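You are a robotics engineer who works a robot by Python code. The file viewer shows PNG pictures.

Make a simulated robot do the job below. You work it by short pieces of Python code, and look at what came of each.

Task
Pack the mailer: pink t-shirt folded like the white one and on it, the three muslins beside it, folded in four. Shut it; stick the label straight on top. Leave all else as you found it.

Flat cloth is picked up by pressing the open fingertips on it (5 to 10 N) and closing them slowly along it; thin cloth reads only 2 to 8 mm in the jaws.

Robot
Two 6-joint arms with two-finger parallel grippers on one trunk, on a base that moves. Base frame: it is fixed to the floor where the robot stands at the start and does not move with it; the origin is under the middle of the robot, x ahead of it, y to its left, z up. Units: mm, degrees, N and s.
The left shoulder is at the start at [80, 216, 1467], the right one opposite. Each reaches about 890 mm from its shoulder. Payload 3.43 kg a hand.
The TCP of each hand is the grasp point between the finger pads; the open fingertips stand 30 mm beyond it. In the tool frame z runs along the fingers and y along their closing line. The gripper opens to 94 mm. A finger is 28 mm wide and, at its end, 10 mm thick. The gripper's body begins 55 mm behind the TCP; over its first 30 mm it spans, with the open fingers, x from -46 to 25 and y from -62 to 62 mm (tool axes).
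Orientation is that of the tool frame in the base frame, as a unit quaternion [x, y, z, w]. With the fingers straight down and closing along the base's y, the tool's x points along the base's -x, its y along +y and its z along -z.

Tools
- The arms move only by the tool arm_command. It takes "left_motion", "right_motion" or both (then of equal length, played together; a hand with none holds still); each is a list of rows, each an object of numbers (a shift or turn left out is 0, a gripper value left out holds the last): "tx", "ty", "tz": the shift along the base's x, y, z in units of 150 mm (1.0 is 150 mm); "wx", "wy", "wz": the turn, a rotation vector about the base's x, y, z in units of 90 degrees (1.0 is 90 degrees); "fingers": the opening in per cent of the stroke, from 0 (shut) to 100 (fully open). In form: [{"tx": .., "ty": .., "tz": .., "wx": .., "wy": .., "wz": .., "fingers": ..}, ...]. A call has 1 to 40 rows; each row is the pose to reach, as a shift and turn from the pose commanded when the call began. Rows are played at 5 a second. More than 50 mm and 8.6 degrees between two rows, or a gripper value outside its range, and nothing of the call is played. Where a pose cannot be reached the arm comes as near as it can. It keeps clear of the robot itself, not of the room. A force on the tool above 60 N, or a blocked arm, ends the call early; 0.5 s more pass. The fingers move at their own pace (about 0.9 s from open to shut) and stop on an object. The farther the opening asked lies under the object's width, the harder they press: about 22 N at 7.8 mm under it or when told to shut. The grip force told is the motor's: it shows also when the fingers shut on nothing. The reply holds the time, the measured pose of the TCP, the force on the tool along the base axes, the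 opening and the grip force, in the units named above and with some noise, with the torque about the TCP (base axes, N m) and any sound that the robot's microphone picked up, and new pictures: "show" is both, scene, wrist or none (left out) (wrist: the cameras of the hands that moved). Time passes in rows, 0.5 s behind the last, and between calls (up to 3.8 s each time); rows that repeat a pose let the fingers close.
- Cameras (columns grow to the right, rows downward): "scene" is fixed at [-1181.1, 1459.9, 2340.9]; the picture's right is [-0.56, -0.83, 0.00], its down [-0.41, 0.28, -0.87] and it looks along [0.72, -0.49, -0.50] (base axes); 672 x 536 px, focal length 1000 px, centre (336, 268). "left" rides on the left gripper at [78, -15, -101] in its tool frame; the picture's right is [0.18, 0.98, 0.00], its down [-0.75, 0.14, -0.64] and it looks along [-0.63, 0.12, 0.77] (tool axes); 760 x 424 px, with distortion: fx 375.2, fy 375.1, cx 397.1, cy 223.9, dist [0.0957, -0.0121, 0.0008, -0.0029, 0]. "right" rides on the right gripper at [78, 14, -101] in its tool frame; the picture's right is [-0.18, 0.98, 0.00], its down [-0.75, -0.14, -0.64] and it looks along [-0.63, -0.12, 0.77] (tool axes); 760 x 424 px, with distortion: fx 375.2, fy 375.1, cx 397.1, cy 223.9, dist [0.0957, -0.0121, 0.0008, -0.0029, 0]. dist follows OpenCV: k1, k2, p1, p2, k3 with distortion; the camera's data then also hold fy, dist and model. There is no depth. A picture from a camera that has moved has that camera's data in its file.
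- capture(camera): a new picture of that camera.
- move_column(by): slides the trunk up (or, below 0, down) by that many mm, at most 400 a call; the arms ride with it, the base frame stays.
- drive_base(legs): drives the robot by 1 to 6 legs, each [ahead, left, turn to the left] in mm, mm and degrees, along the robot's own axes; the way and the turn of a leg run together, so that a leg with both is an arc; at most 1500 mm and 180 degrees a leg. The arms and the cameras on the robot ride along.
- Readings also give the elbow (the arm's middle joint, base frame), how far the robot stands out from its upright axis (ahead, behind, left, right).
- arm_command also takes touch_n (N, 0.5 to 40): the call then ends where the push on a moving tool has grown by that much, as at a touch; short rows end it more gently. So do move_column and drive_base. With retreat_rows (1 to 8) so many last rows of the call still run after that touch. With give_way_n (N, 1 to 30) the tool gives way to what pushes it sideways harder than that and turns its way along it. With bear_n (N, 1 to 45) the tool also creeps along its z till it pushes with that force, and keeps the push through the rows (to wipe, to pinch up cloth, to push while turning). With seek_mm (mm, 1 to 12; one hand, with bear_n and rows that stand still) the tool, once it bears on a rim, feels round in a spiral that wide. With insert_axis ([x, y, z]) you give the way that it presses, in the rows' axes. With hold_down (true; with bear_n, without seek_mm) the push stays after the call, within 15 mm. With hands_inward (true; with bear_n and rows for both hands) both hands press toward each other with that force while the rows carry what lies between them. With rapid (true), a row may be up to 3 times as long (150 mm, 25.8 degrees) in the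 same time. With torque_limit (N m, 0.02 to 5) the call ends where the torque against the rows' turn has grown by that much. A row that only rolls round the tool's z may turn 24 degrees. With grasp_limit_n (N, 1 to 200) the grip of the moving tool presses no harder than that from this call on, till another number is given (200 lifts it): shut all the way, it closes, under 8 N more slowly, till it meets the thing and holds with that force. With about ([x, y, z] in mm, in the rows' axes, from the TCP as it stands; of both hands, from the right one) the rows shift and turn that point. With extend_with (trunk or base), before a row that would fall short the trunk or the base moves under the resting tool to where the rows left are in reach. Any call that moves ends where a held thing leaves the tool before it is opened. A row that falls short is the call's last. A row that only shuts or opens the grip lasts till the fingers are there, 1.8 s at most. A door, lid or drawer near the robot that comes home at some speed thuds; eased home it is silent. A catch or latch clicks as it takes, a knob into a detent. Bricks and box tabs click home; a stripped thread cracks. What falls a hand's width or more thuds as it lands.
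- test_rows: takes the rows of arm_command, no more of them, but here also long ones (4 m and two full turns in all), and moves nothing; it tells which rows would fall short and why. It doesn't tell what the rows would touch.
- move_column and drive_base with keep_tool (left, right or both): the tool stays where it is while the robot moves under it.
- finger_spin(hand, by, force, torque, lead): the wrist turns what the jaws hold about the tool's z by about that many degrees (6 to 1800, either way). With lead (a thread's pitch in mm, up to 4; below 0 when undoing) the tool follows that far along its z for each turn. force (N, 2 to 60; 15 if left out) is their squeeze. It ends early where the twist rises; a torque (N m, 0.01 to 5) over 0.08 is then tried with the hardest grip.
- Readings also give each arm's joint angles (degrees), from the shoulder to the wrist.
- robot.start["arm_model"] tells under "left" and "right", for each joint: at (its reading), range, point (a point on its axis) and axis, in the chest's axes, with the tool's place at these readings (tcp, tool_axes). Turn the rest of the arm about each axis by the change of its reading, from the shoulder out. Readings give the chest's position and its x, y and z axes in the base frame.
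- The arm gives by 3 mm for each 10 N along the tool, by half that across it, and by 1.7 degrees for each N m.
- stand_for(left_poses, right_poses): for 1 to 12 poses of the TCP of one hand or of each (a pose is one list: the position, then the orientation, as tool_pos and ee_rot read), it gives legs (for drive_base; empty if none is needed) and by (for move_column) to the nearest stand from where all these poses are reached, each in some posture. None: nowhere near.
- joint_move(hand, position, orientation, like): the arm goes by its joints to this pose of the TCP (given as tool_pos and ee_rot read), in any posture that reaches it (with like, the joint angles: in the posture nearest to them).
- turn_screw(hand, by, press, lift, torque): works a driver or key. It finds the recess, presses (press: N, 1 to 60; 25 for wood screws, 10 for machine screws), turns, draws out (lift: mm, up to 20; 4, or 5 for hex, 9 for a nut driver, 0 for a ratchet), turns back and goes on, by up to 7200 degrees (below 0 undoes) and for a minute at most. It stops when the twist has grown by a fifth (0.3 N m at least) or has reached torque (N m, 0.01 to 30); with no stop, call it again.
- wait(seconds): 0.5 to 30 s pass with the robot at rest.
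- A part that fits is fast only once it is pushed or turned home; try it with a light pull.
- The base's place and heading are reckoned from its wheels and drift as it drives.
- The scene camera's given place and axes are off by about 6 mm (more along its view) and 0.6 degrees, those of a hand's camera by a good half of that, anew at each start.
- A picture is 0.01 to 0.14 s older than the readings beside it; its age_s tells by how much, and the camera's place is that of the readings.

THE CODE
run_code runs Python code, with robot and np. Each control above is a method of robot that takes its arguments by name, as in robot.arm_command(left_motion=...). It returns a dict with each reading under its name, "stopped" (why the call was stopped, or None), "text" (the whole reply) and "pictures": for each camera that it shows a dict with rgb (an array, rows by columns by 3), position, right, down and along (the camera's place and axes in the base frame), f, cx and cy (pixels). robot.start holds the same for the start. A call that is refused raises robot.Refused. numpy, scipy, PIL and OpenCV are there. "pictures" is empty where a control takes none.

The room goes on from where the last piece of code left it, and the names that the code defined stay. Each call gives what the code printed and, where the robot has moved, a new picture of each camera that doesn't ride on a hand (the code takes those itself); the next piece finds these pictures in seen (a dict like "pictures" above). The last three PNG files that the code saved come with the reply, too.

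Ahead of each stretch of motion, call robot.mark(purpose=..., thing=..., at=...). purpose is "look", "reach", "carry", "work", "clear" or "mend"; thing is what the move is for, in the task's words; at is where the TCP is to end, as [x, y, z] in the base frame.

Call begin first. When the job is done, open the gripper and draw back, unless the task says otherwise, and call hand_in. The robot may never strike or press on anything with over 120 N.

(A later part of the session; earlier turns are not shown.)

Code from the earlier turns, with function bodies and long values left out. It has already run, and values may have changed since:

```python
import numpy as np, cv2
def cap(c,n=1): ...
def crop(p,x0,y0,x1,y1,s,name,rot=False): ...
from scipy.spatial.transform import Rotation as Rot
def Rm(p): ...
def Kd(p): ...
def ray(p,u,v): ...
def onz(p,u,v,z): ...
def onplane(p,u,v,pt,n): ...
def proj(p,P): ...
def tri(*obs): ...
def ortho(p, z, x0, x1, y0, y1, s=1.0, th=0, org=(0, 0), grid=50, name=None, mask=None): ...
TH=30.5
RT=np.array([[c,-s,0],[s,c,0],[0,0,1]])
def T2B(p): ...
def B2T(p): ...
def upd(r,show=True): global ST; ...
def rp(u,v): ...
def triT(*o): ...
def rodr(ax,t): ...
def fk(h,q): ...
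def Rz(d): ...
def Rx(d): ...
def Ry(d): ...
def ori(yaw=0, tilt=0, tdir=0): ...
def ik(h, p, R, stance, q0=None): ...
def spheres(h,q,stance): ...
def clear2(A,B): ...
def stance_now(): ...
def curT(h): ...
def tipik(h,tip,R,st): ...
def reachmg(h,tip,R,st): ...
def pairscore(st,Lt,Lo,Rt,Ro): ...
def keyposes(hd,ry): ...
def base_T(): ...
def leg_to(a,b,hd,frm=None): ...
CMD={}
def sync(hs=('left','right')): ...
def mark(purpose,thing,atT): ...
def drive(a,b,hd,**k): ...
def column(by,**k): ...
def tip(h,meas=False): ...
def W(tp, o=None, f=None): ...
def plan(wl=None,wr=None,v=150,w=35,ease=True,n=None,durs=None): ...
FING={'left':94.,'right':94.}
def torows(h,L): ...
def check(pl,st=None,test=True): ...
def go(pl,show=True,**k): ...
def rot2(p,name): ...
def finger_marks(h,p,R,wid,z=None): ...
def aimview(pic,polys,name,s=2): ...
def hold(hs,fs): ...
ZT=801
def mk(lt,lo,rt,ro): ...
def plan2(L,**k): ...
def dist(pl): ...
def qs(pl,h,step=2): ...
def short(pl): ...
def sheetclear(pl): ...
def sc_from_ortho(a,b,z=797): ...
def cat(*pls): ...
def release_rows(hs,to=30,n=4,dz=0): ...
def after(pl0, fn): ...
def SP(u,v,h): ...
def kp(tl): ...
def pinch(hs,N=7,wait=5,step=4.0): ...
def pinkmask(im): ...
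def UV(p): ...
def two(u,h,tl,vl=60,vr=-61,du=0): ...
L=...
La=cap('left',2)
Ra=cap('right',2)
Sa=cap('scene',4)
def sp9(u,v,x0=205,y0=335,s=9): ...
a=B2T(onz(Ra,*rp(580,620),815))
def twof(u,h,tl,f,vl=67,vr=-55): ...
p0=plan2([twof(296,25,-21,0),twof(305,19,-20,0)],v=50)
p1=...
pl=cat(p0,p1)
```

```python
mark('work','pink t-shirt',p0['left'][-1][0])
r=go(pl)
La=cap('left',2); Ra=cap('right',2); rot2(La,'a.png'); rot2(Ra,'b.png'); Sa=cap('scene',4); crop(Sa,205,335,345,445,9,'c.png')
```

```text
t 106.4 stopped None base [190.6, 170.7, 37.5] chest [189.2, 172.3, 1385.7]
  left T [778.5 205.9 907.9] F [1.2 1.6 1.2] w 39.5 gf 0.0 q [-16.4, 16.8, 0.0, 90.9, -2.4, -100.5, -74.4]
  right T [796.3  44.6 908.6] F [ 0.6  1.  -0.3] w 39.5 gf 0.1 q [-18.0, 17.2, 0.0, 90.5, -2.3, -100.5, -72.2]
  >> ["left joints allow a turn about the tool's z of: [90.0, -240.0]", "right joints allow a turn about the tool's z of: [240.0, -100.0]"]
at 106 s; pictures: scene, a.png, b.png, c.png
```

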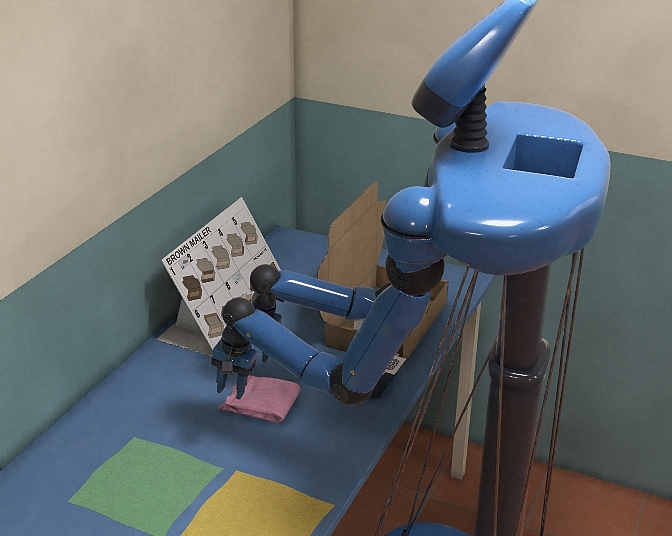

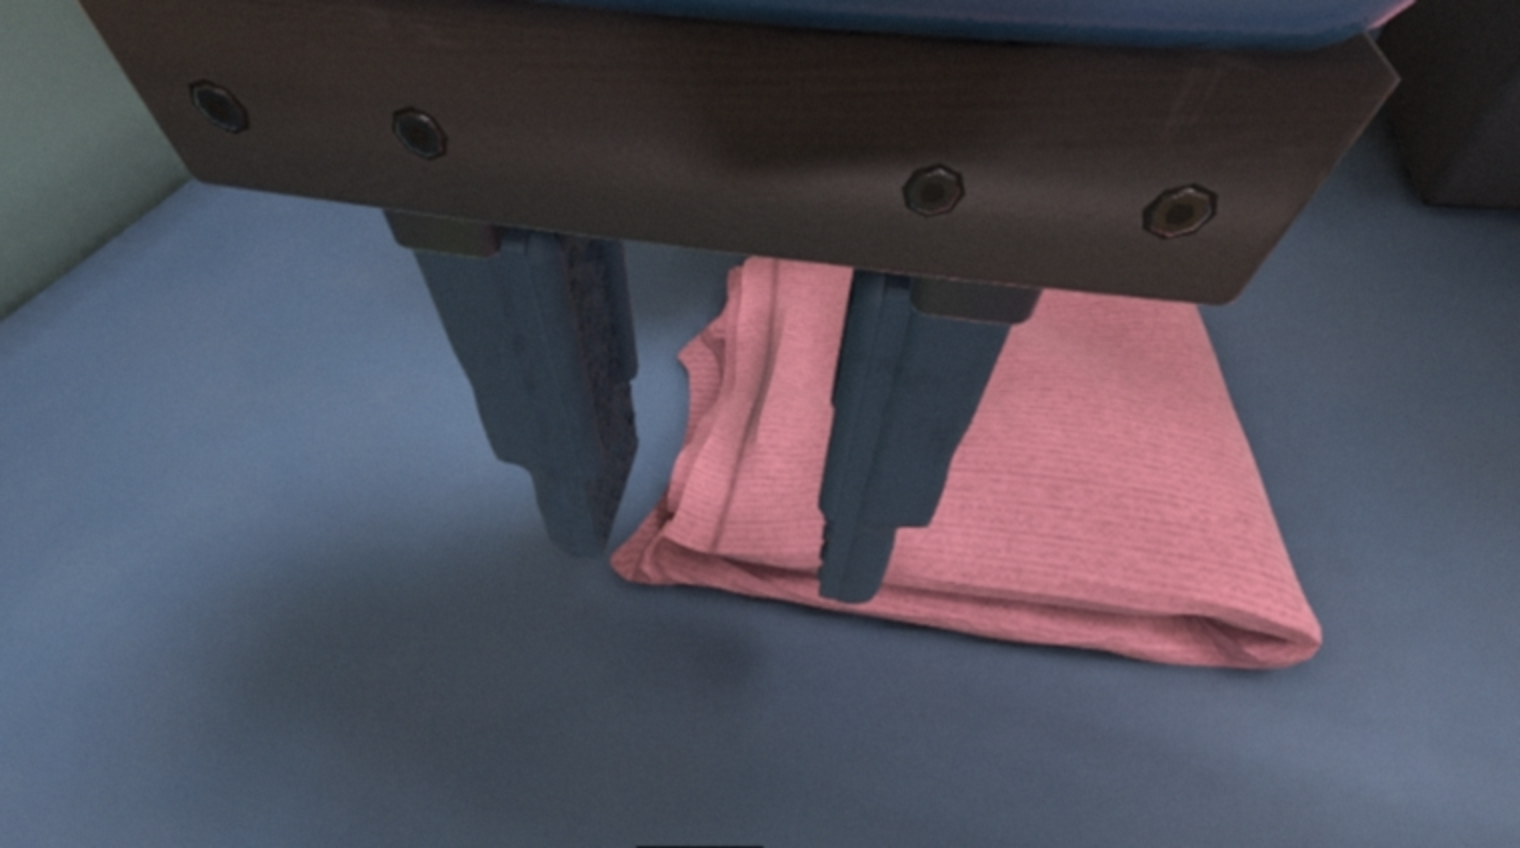

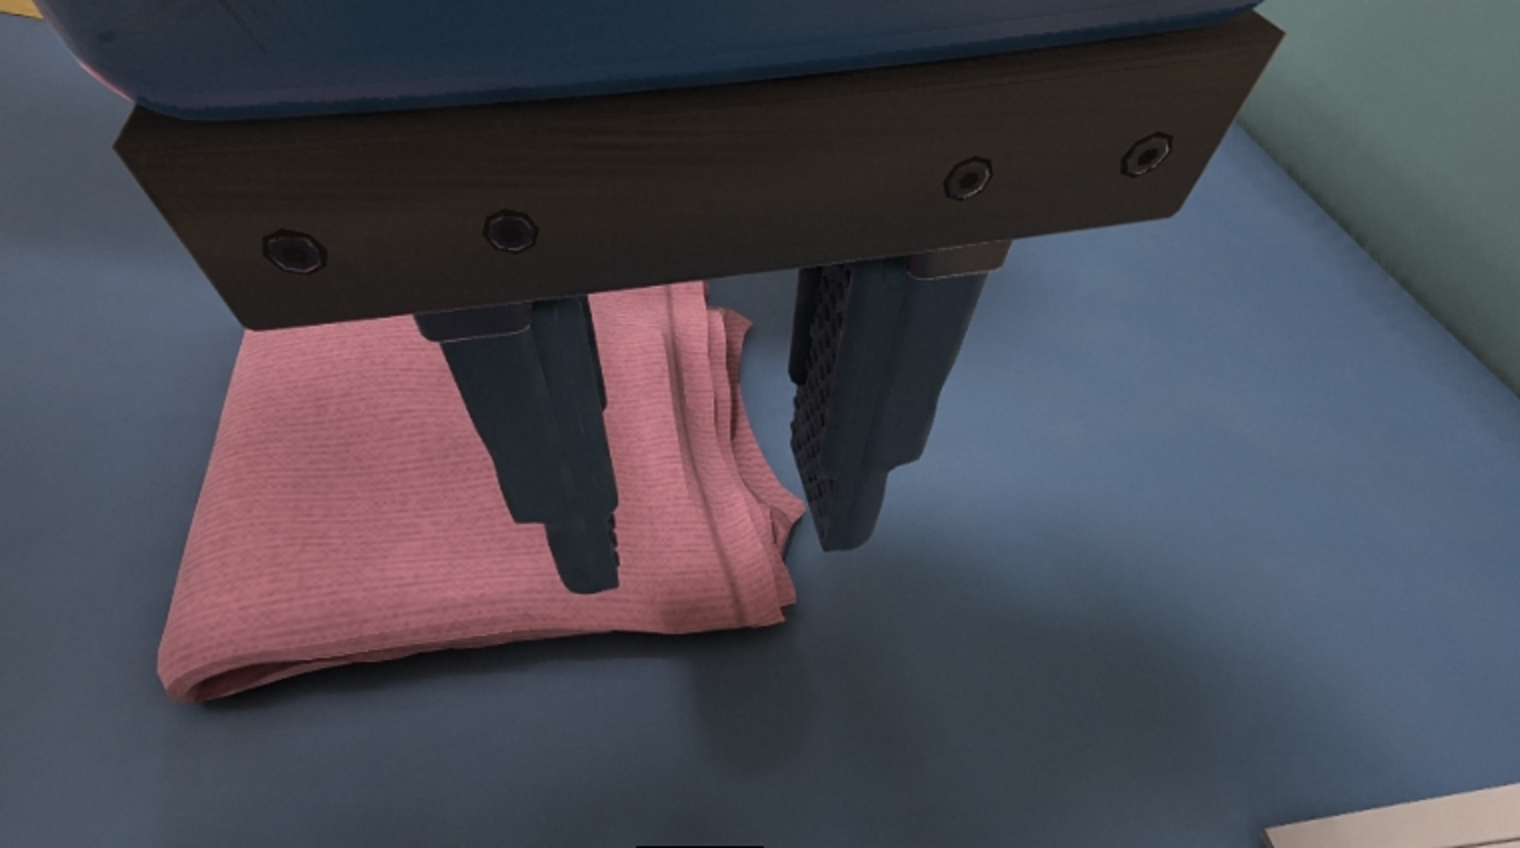

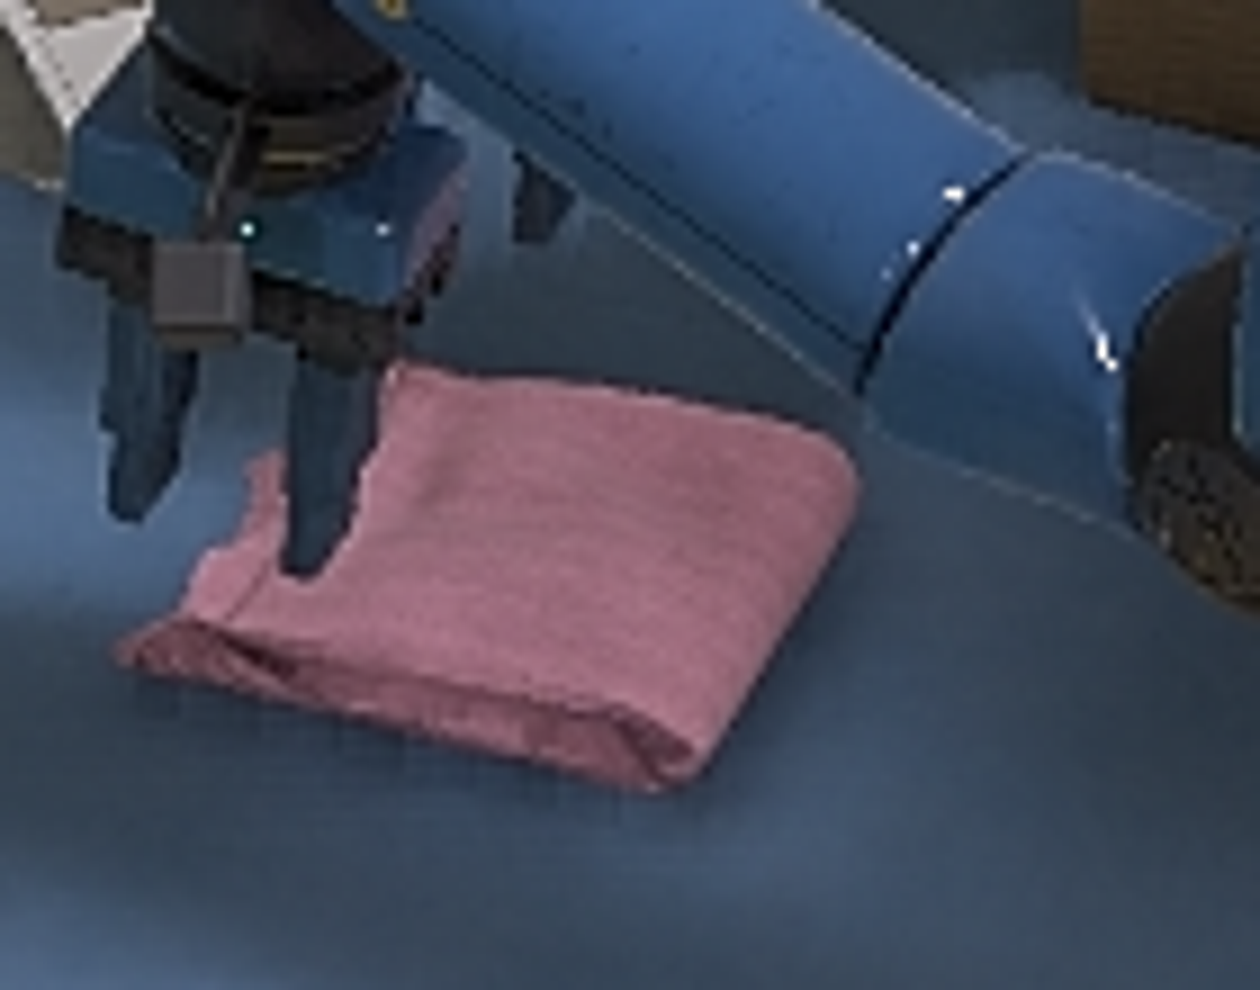

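```python
for nm,p,uv,z in[('fold L',La,(1321,638),812),('fold mid',La,(1200,308),812),('neck L',La,(611,562),804),('fold R',Ra,(158,668),812),('fold mid',Ra,(244,332),812),('neck R',Ra,(804,514),804),('hem R',Ra,(784,622),813),('left low',La,(1050,645),805),('right',Ra,(520,637),812)]:
    a=B2T(onz(p,*rp(*uv),z)); print(nm,a,UV(a))
print(triT((La,*rp(678,356)),(Ra,*rp(804,514))))
ortho(Sa,808,600,880,-20,250,4,th=TH,name='c.png',grid=25)
```

```text
fold L [656.3 167.9 812. ] [169.3  67.6  11. ]
fold mid [672.7  55.1 812. ] [172.5 -46.3  11. ]
neck L [835.8 188.  804. ] [350.   66.6   3. ]
fold R [675.5  46.1 812. ] [174.2 -55.6  11. ]
fold mid [657.4 157.6 812. ] [169.2  57.3  11. ]
neck R [839.4  93.9 804. ] [342.6 -27.2   3. ]
hem R [826.   53.3 813. ] [324.5 -66.   12. ]
left low [711.4 182.5 805. ] [225.8  75.7   4. ]
right [755.5  50.6 812. ] [254.2 -60.5  11. ]
(array([843.8,  97.3, 800.5]), [3.1, 3.1])
at 106 s; pictures: c.png
```

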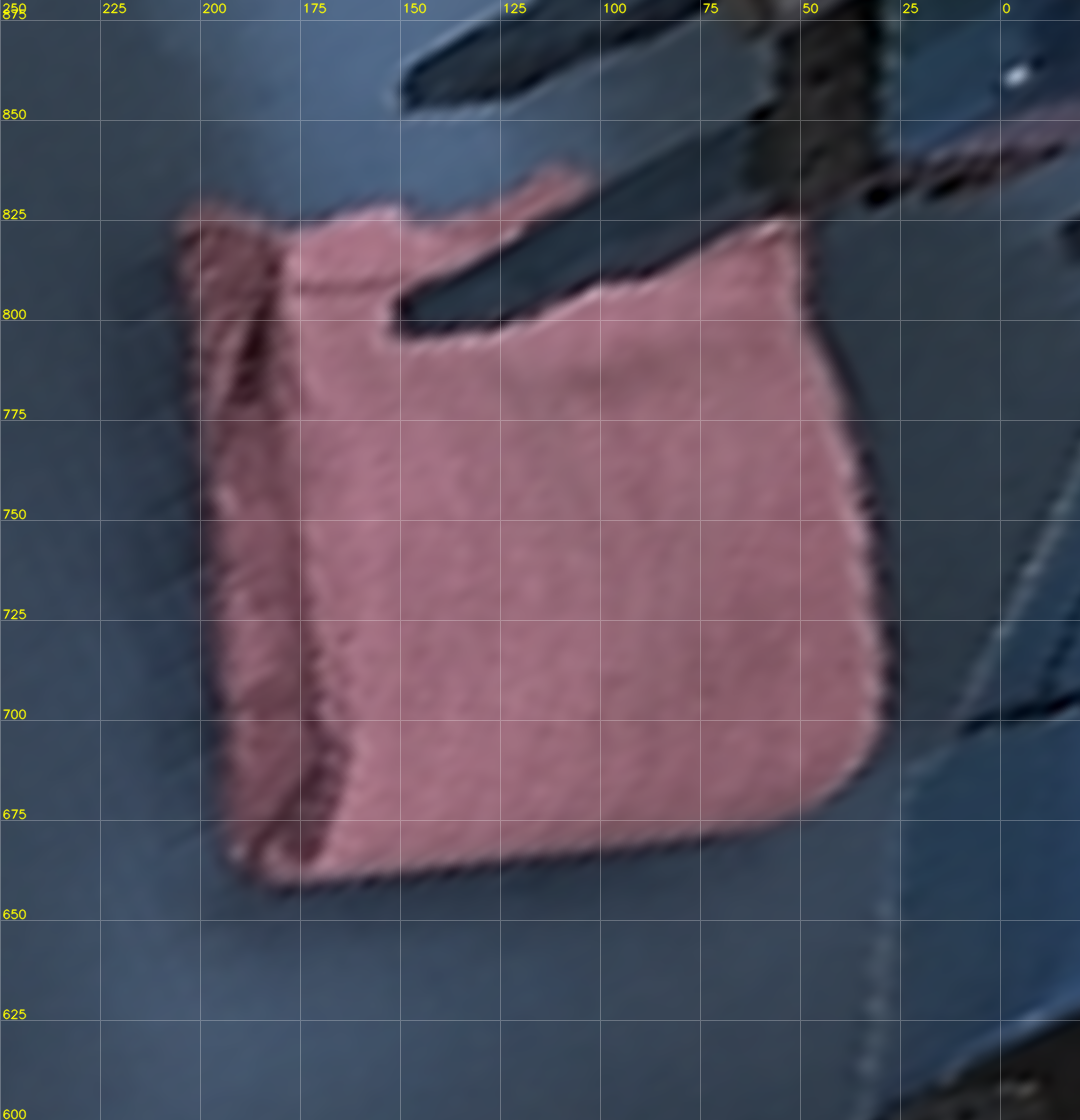

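```python
pl=plan2([(W([720,270,ZT+105],(-84,14,0),32),W(SP(235,-30,72),(97.5,9,7.5),36)),
          (W([660,345,ZT+130],(-84,18,0),32),W(SP(179,7,40),(97.5,10,7.5),34))],v=150)
check(pl)
mark('reach','pink t-shirt',SP(185,7,34))
r=go(pl)
Ra=cap('right',2)
aimview(Ra,[c+[0,0,0] for c in finger_marks('right',SP(185,7,12)-30*CMD['right'][1][:,2],CMD['right'][1],34)],'b.png')
```

```text
left N 9 min margin 11 at 7 max step 26.0 1.7
right N 9 min margin 14 at 0 max step 21.0 0.3
min arm clearance 67 at 0
every row is in reach
t 109.3 stopped None base [190.6, 170.8, 37.5] chest [189.0, 172.1, 1385.7]
  left T [650.3 346.  956.1] F [ 0.9 -0.5  1.6] w 32.5 gf 0.0 q [6.6, -5.7, 0.0, 126.3, 4.0, -103.4, -96.4]
  right T [667.  107.6 868. ] F [-0.9  1.  -0.6] w 33.6 gf 0.1 q [-35.7, 3.5, 0.0, 101.1, -5.6, -96.3, -55.9]
  >> ["left joints allow a turn about the tool's z of: [70.0, -260.0]", "right joints allow a turn about the tool's z of: [220.0, -110.0]"]
at 109 s; pictures: scene, b.png
```

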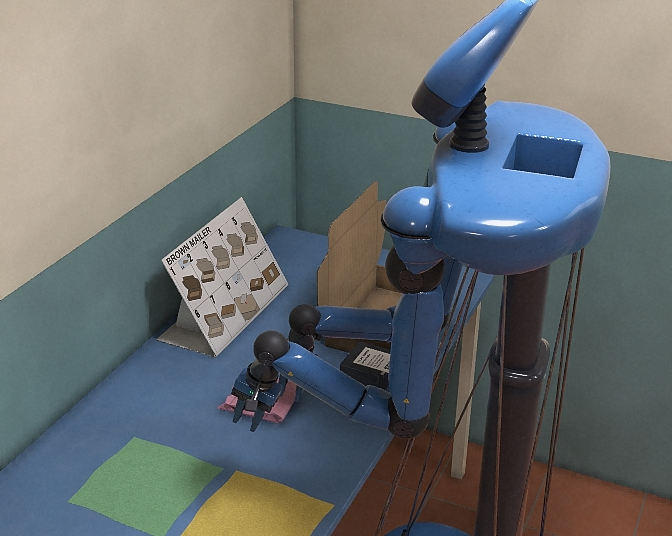

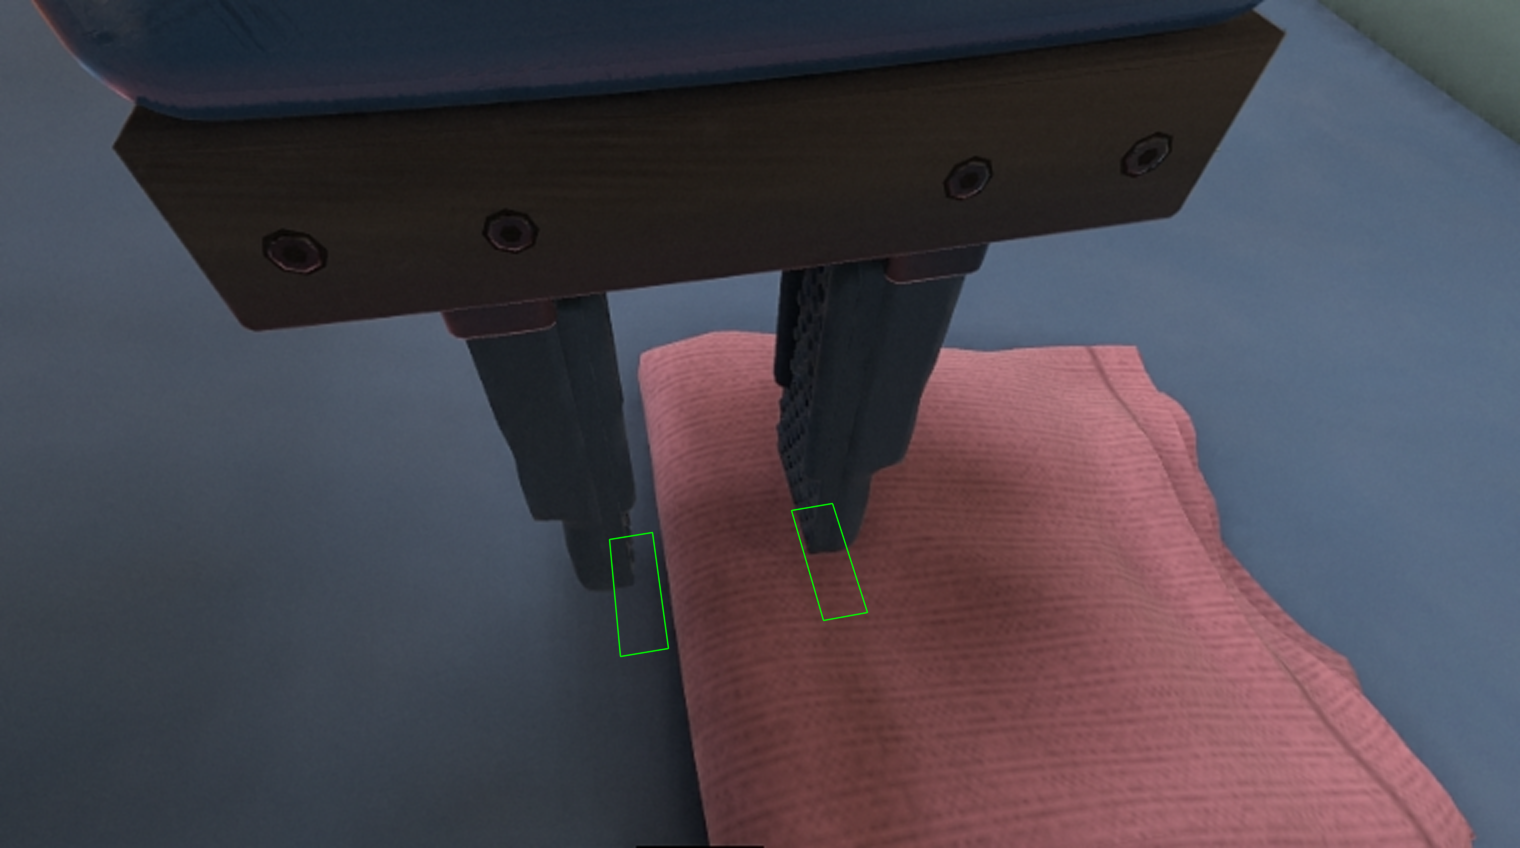

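```python
pl=plan(None,[W(SP(182,7,10))],v=80)
go(pl,show=False)
r=pinch(['right'],N=7,wait=5)
Ra=cap('right',2); rot2(Ra,'b.png'); La=cap('left',2); rot2(La,'a.png'); print(UV(tip('right')))
```

```text
>> ["right joints allow a turn about the tool's z of: [220.0, -110.0]"]
t 114.0 stopped None base [190.6, 170.8, 37.5] chest [188.4, 171.5, 1385.7]
  left T [650.  346.1 956.3] F [ 0.9 -0.6  1.4] w 32.5 gf 0.0 q [6.7, -5.6, 0.0, 126.3, 4.0, -103.4, -96.4]
  right T [671.  108.  837.6] F [0.  0.7 7.7] w 8.0 gf 13.0 q [-35.3, 3.4, 0.0, 95.6, -5.6, -90.3, -55.5]
  >> ["right joints allow a turn about the tool's z of: [220.0, -110.0]"]
[182.4   6.6   7.1]
at 114 s; pictures: scene, b.png, a.png
```

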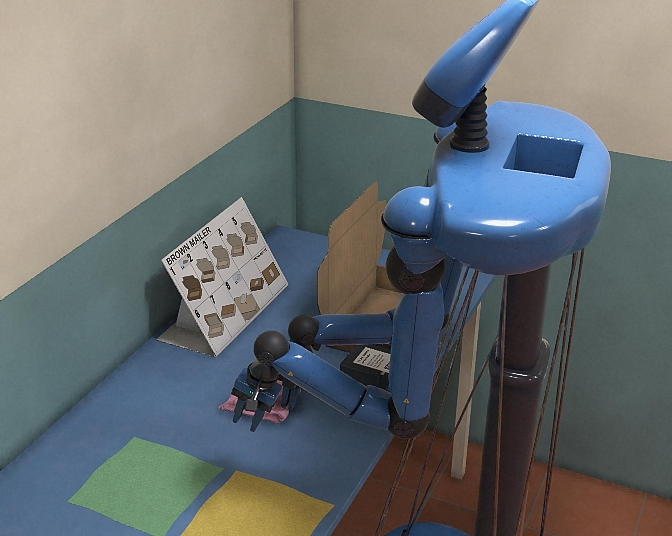

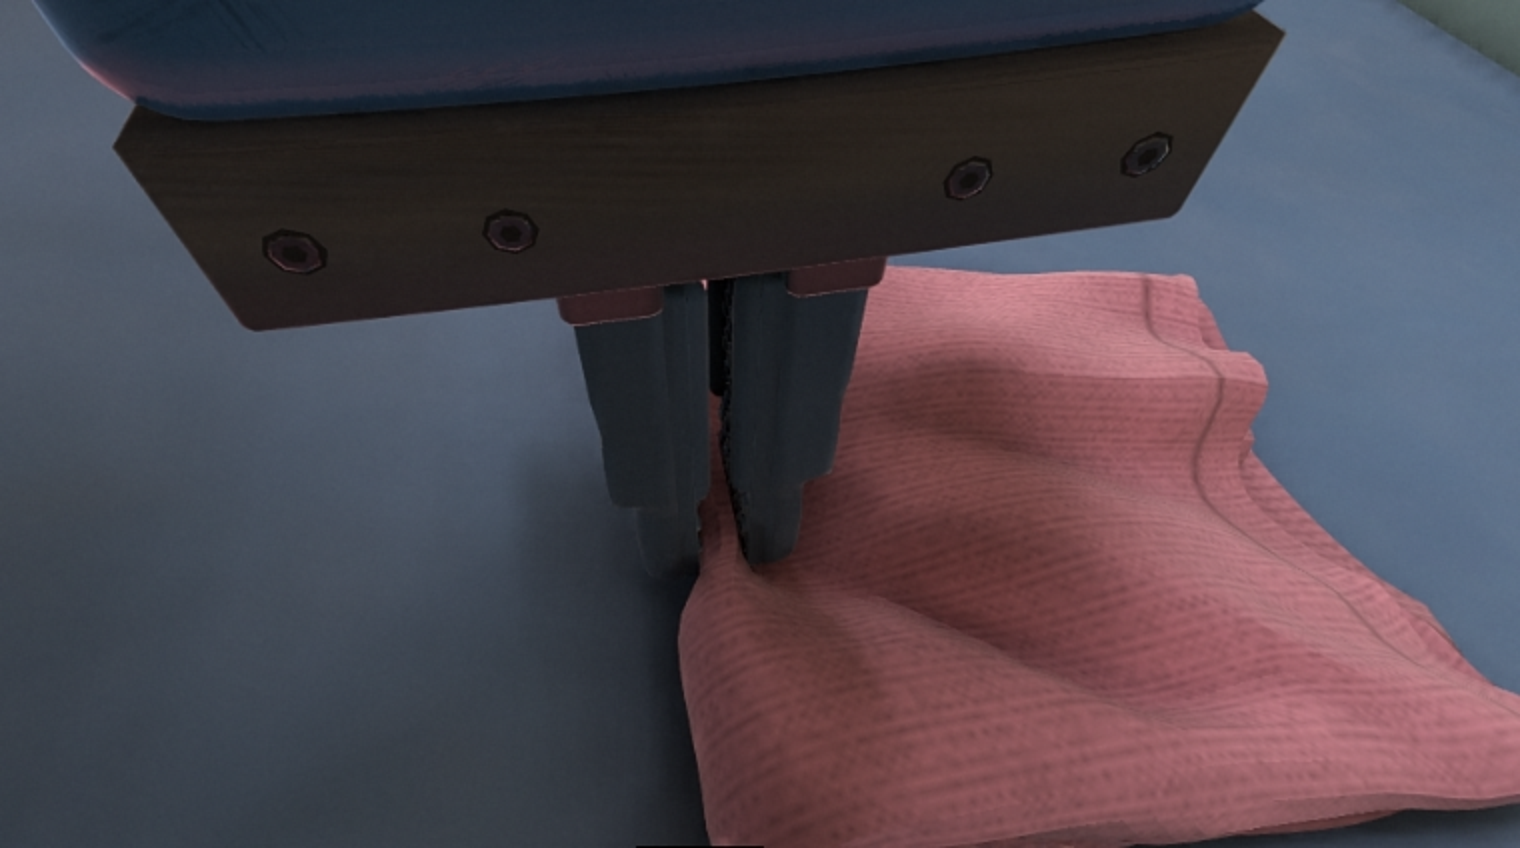

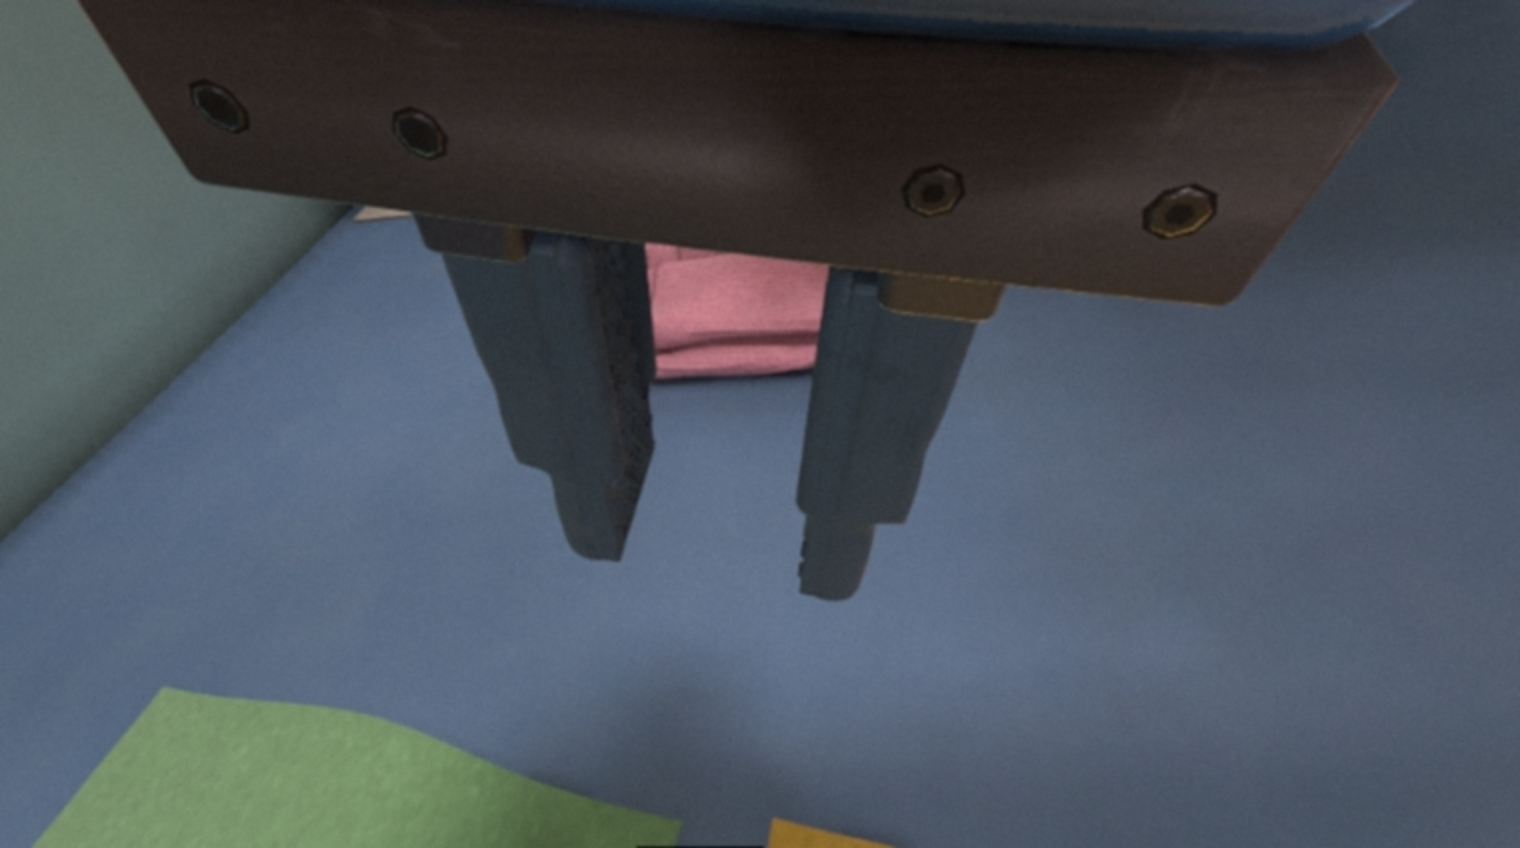

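```python
FING['right']=0
wr=[W(SP(200,7,42),(97.5,10,7.5)),W(SP(250,7,120),(97.5,12,7.5)),W(SP(290,7,192),(92,16,7.5)),
    W([765,80,ZT+205],(30,18,10)),W([735,45,ZT+222],(-35,25,10)),W([692,10,ZT+256],(-83,35,7))]
pl=plan(None,wr,v=130,w=36); check(pl)
if 'every row' in short(pl):
    mark('carry','pink t-shirt',[535,-267,865])
    r=go(pl)
    Ra=cap('right',2); rot2(Ra,'b.png'); La=cap('left',2); rot2(La,'a.png'); Sa=cap('scene',2); crop(Sa,220,240,420,440,6,'c.png')
```

```text
right N 35 min margin 1 at 16 max step 30.4 7.0
min arm clearance 145 at 6
right hand would fall short: row 35 (row 35: joint 5 at its end (1 is at the shoulder); short by 6.0 mm and 281.0 degrees; another posture of the arm reaches the last pose; with extend_with the robot looks for a place from which the rows are in reach)
at 114 s; pictures: scene
```

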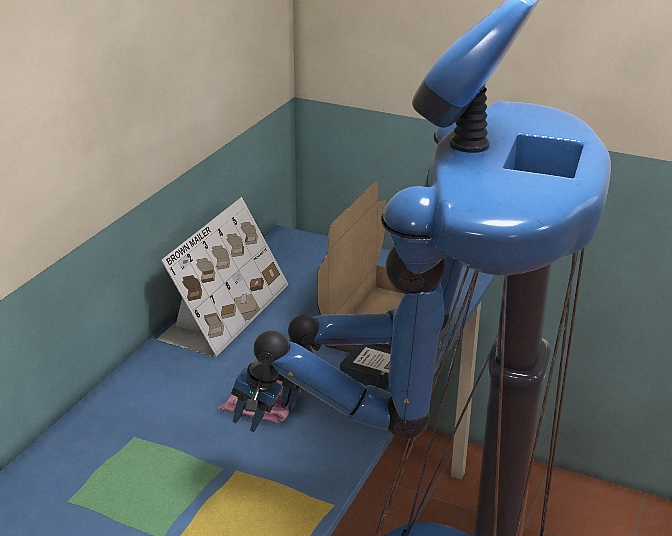

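```python
def torows(h,L):
    p0,R0=CMD[h]; rows=[]; chg=any(abs(f-FING[h])>.01 for _,_,f in L); prev=np.zeros(3)
    for p,R,f in L:
        d=RT@(p-p0)/150; rv=Rot.from_matrix(R@R0.T).as_rotvec(); n=np.linalg.norm(rv)
        if n>1e-6:
            alt=rv*(1-2*np.pi/n)
            if np.linalg.norm(alt-prev)<np.linalg.norm(rv-prev): rv=alt
        prev=rv; w=RT@rv*180/np.pi/90
        row=dict(tx=d[0],ty=d[1],tz=d[2],wx=w[0],wy=w[1],wz=w[2])
        if chg or f==0: row['fingers']=min(100,max(0,f/94*100))
        rows.append({k:round(float(x),5) for k,x in row.items()})
    return rows
wr=[W(SP(200,7,42),(97.5,10,7.5)),W(SP(250,7,120),(97.5,13,7.5)),W(SP(290,7,192),(92,19,10)),
    W([765,80,ZT+205],(30,23,14)),W([735,45,ZT+222],(-35,29,12)),W([692,10,ZT+256],(-83,37,7))]
pl=plan(None,wr,v=130,w=33); check(pl)
if 'every row' in short(pl):
    mark('carry','pink t-shirt',[535,-267,865])
    r=go(pl)
    Ra=cap('right',2); rot2(Ra,'b.png'); La=cap('left',2); rot2(La,'a.png'); Sa=cap('scene',2); crop(Sa,220,240,420,440,6,'c.png')
```

```text
right N 37 min margin 3 at 36 max step 30.5 6.4
min arm clearance 145 at 6
every row is in reach
t 121.7 stopped None base [190.6, 170.8, 37.5] chest [189.0, 172.0, 1385.7]
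  left T [650.5 346.2 956.1] F [ 1.1 -0.7  1.5] w 32.5 gf 0.1 q [6.7, -5.6, 0.0, 126.3, 4.0, -103.4, -96.4]
  right T [ 673.6    7.3 1077.5] F [0.  1.3 0.6] w 4.2 gf 22.0 q [-29.4, -4.7, 0.0, 144.4, -17.9, -104.9, 108.9]
  >> ["right joints allow a turn about the tool's z of: [60.0, -280.0]"]
at 123 s; pictures: scene, b.png, a.png, c.png
```

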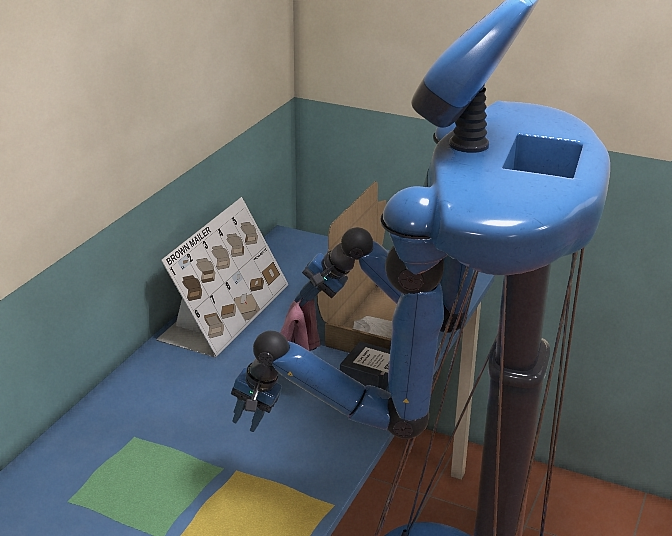

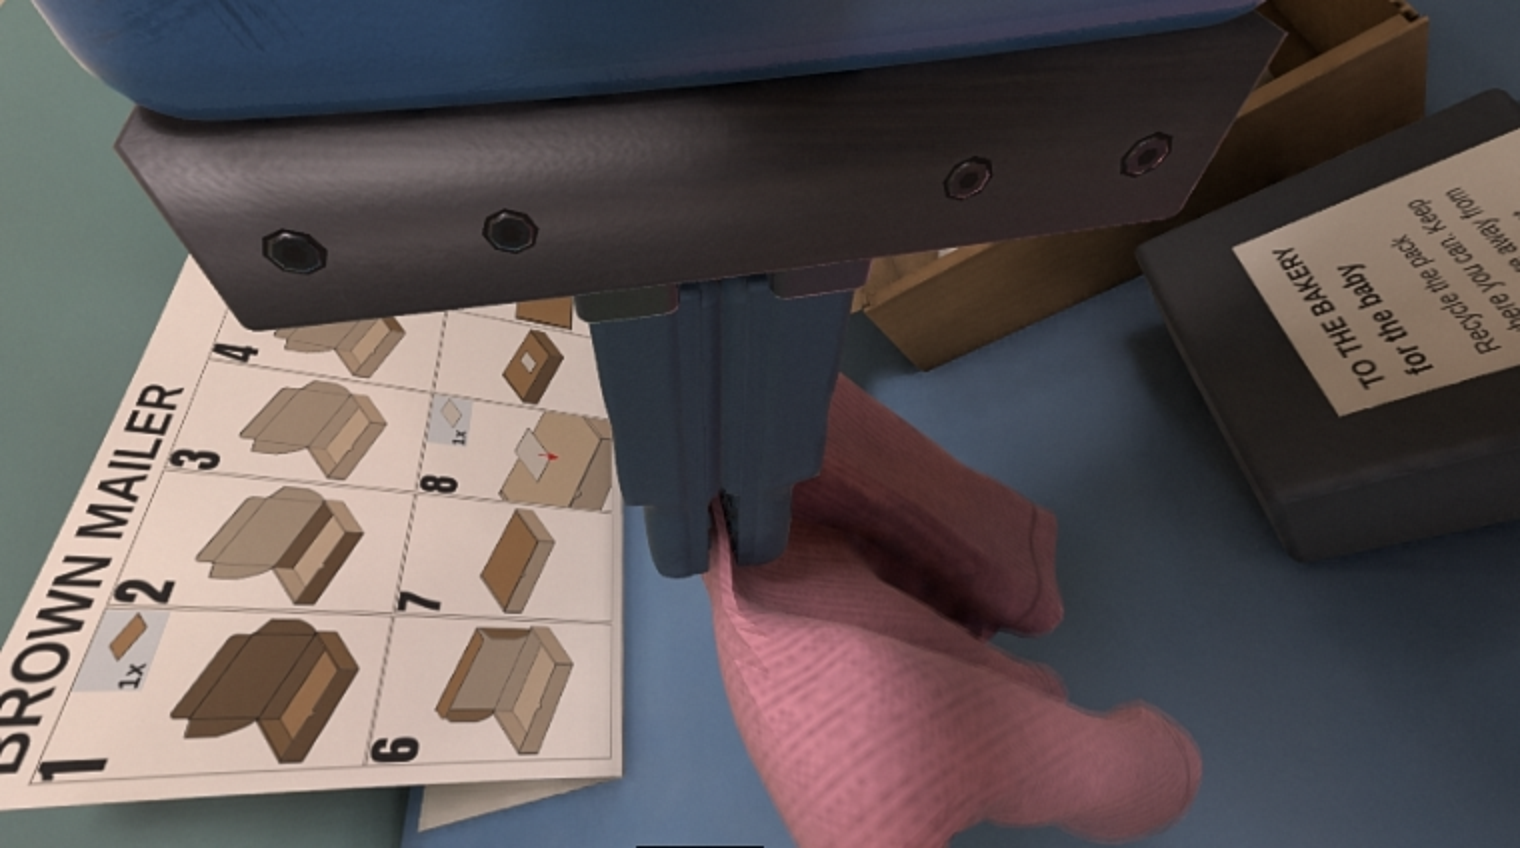

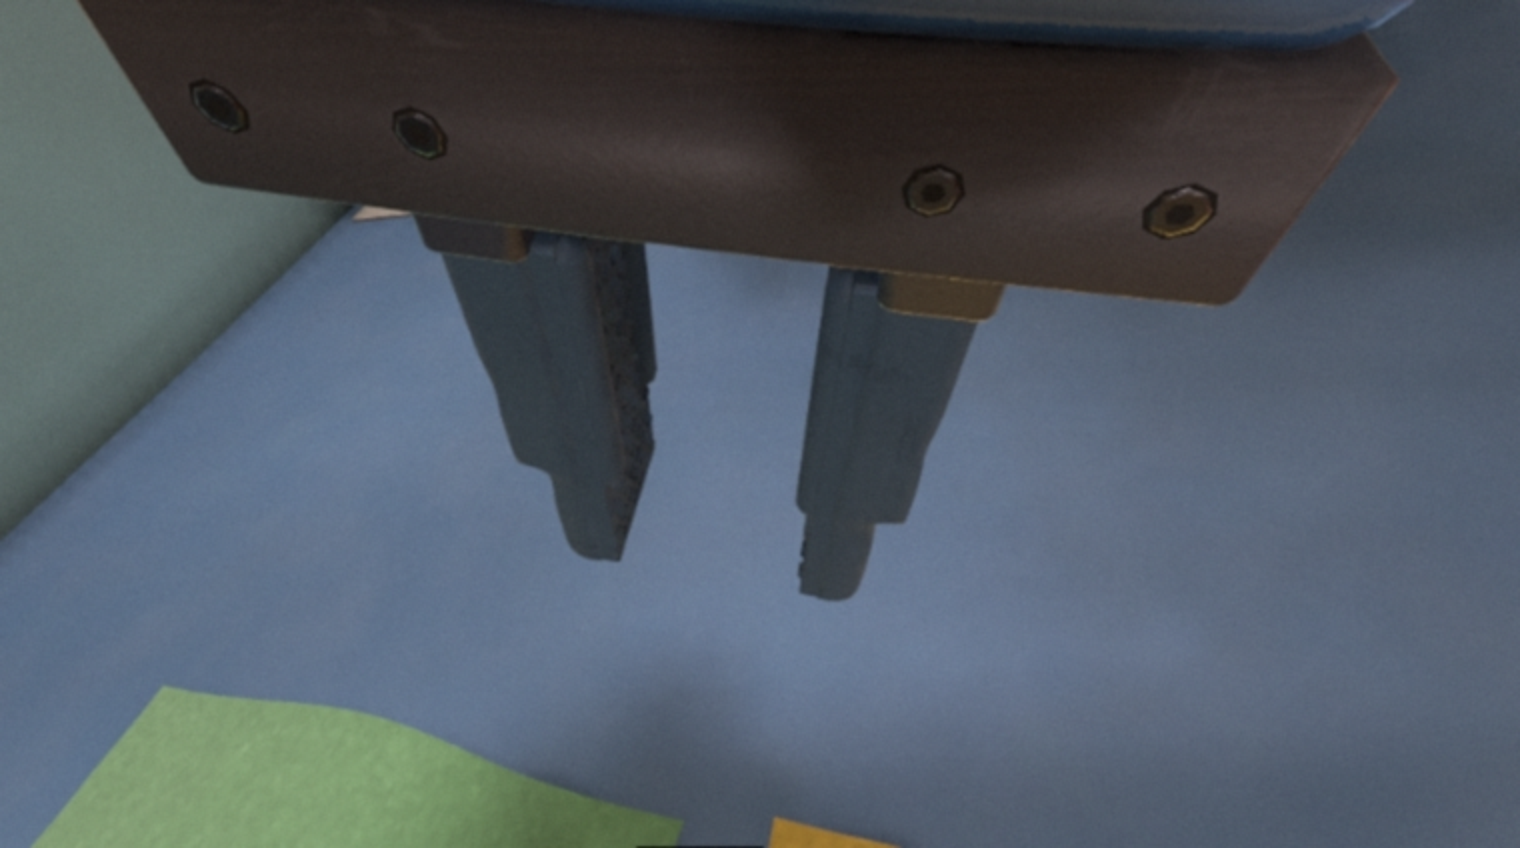

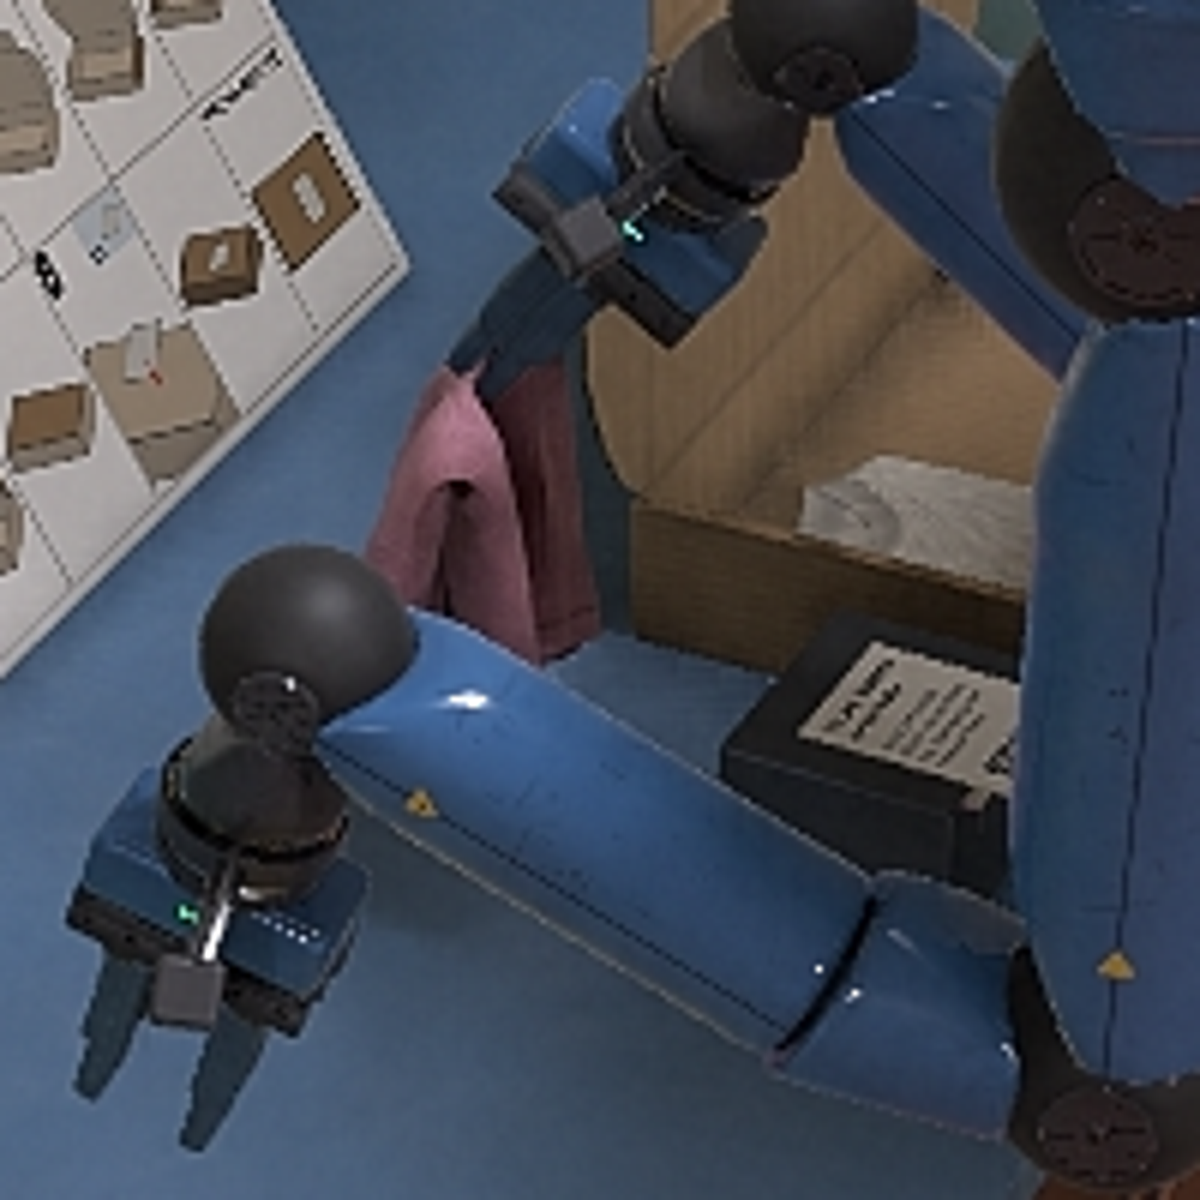

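```python
r=drive(110,-40,0)
import time
Sa=cap('scene',1)
```

```text
t 125.8 stopped None base [111.3, 26.9, 30.3] chest [113.0, 22.1, 1385.7]
  left T [543.2 203.7 957. ] F [0.8 0.9 1.6] w 32.5 gf 0.1 q [6.7, -5.6, 0.0, 126.3, 4.0, -103.4, -96.4]
  right T [ 523.9 -135.5 1078. ] F [-0.8  1.3  0. ] w 4.2 gf 21.8 q [-29.4, -4.7, 0.0, 144.4, -17.9, -104.9, 108.8]
base T [109.6 -33.3  -0.2]
at 126 s; pictures: scene
```

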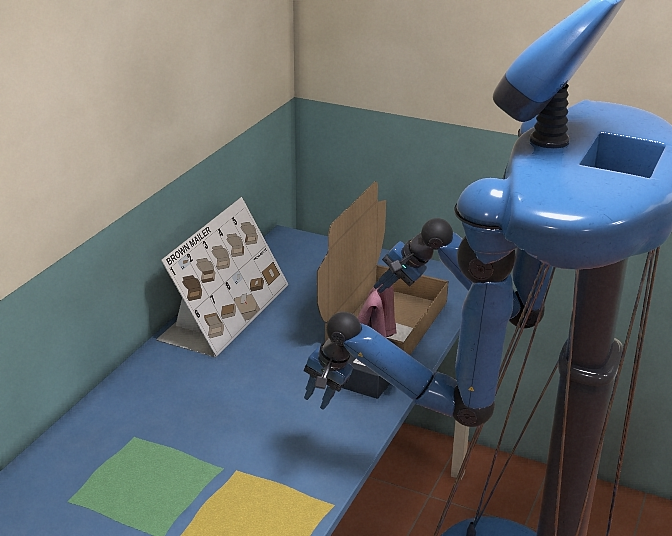

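```python
Ra=cap('right',2); rot2(Ra,'b.png'); La=cap('left',2); rot2(La,'a.png'); Sa=cap('scene',3); crop(Sa,280,230,460,410,7,'c.png')
```

```text
at 128 s; pictures: b.png, a.png, c.png
```

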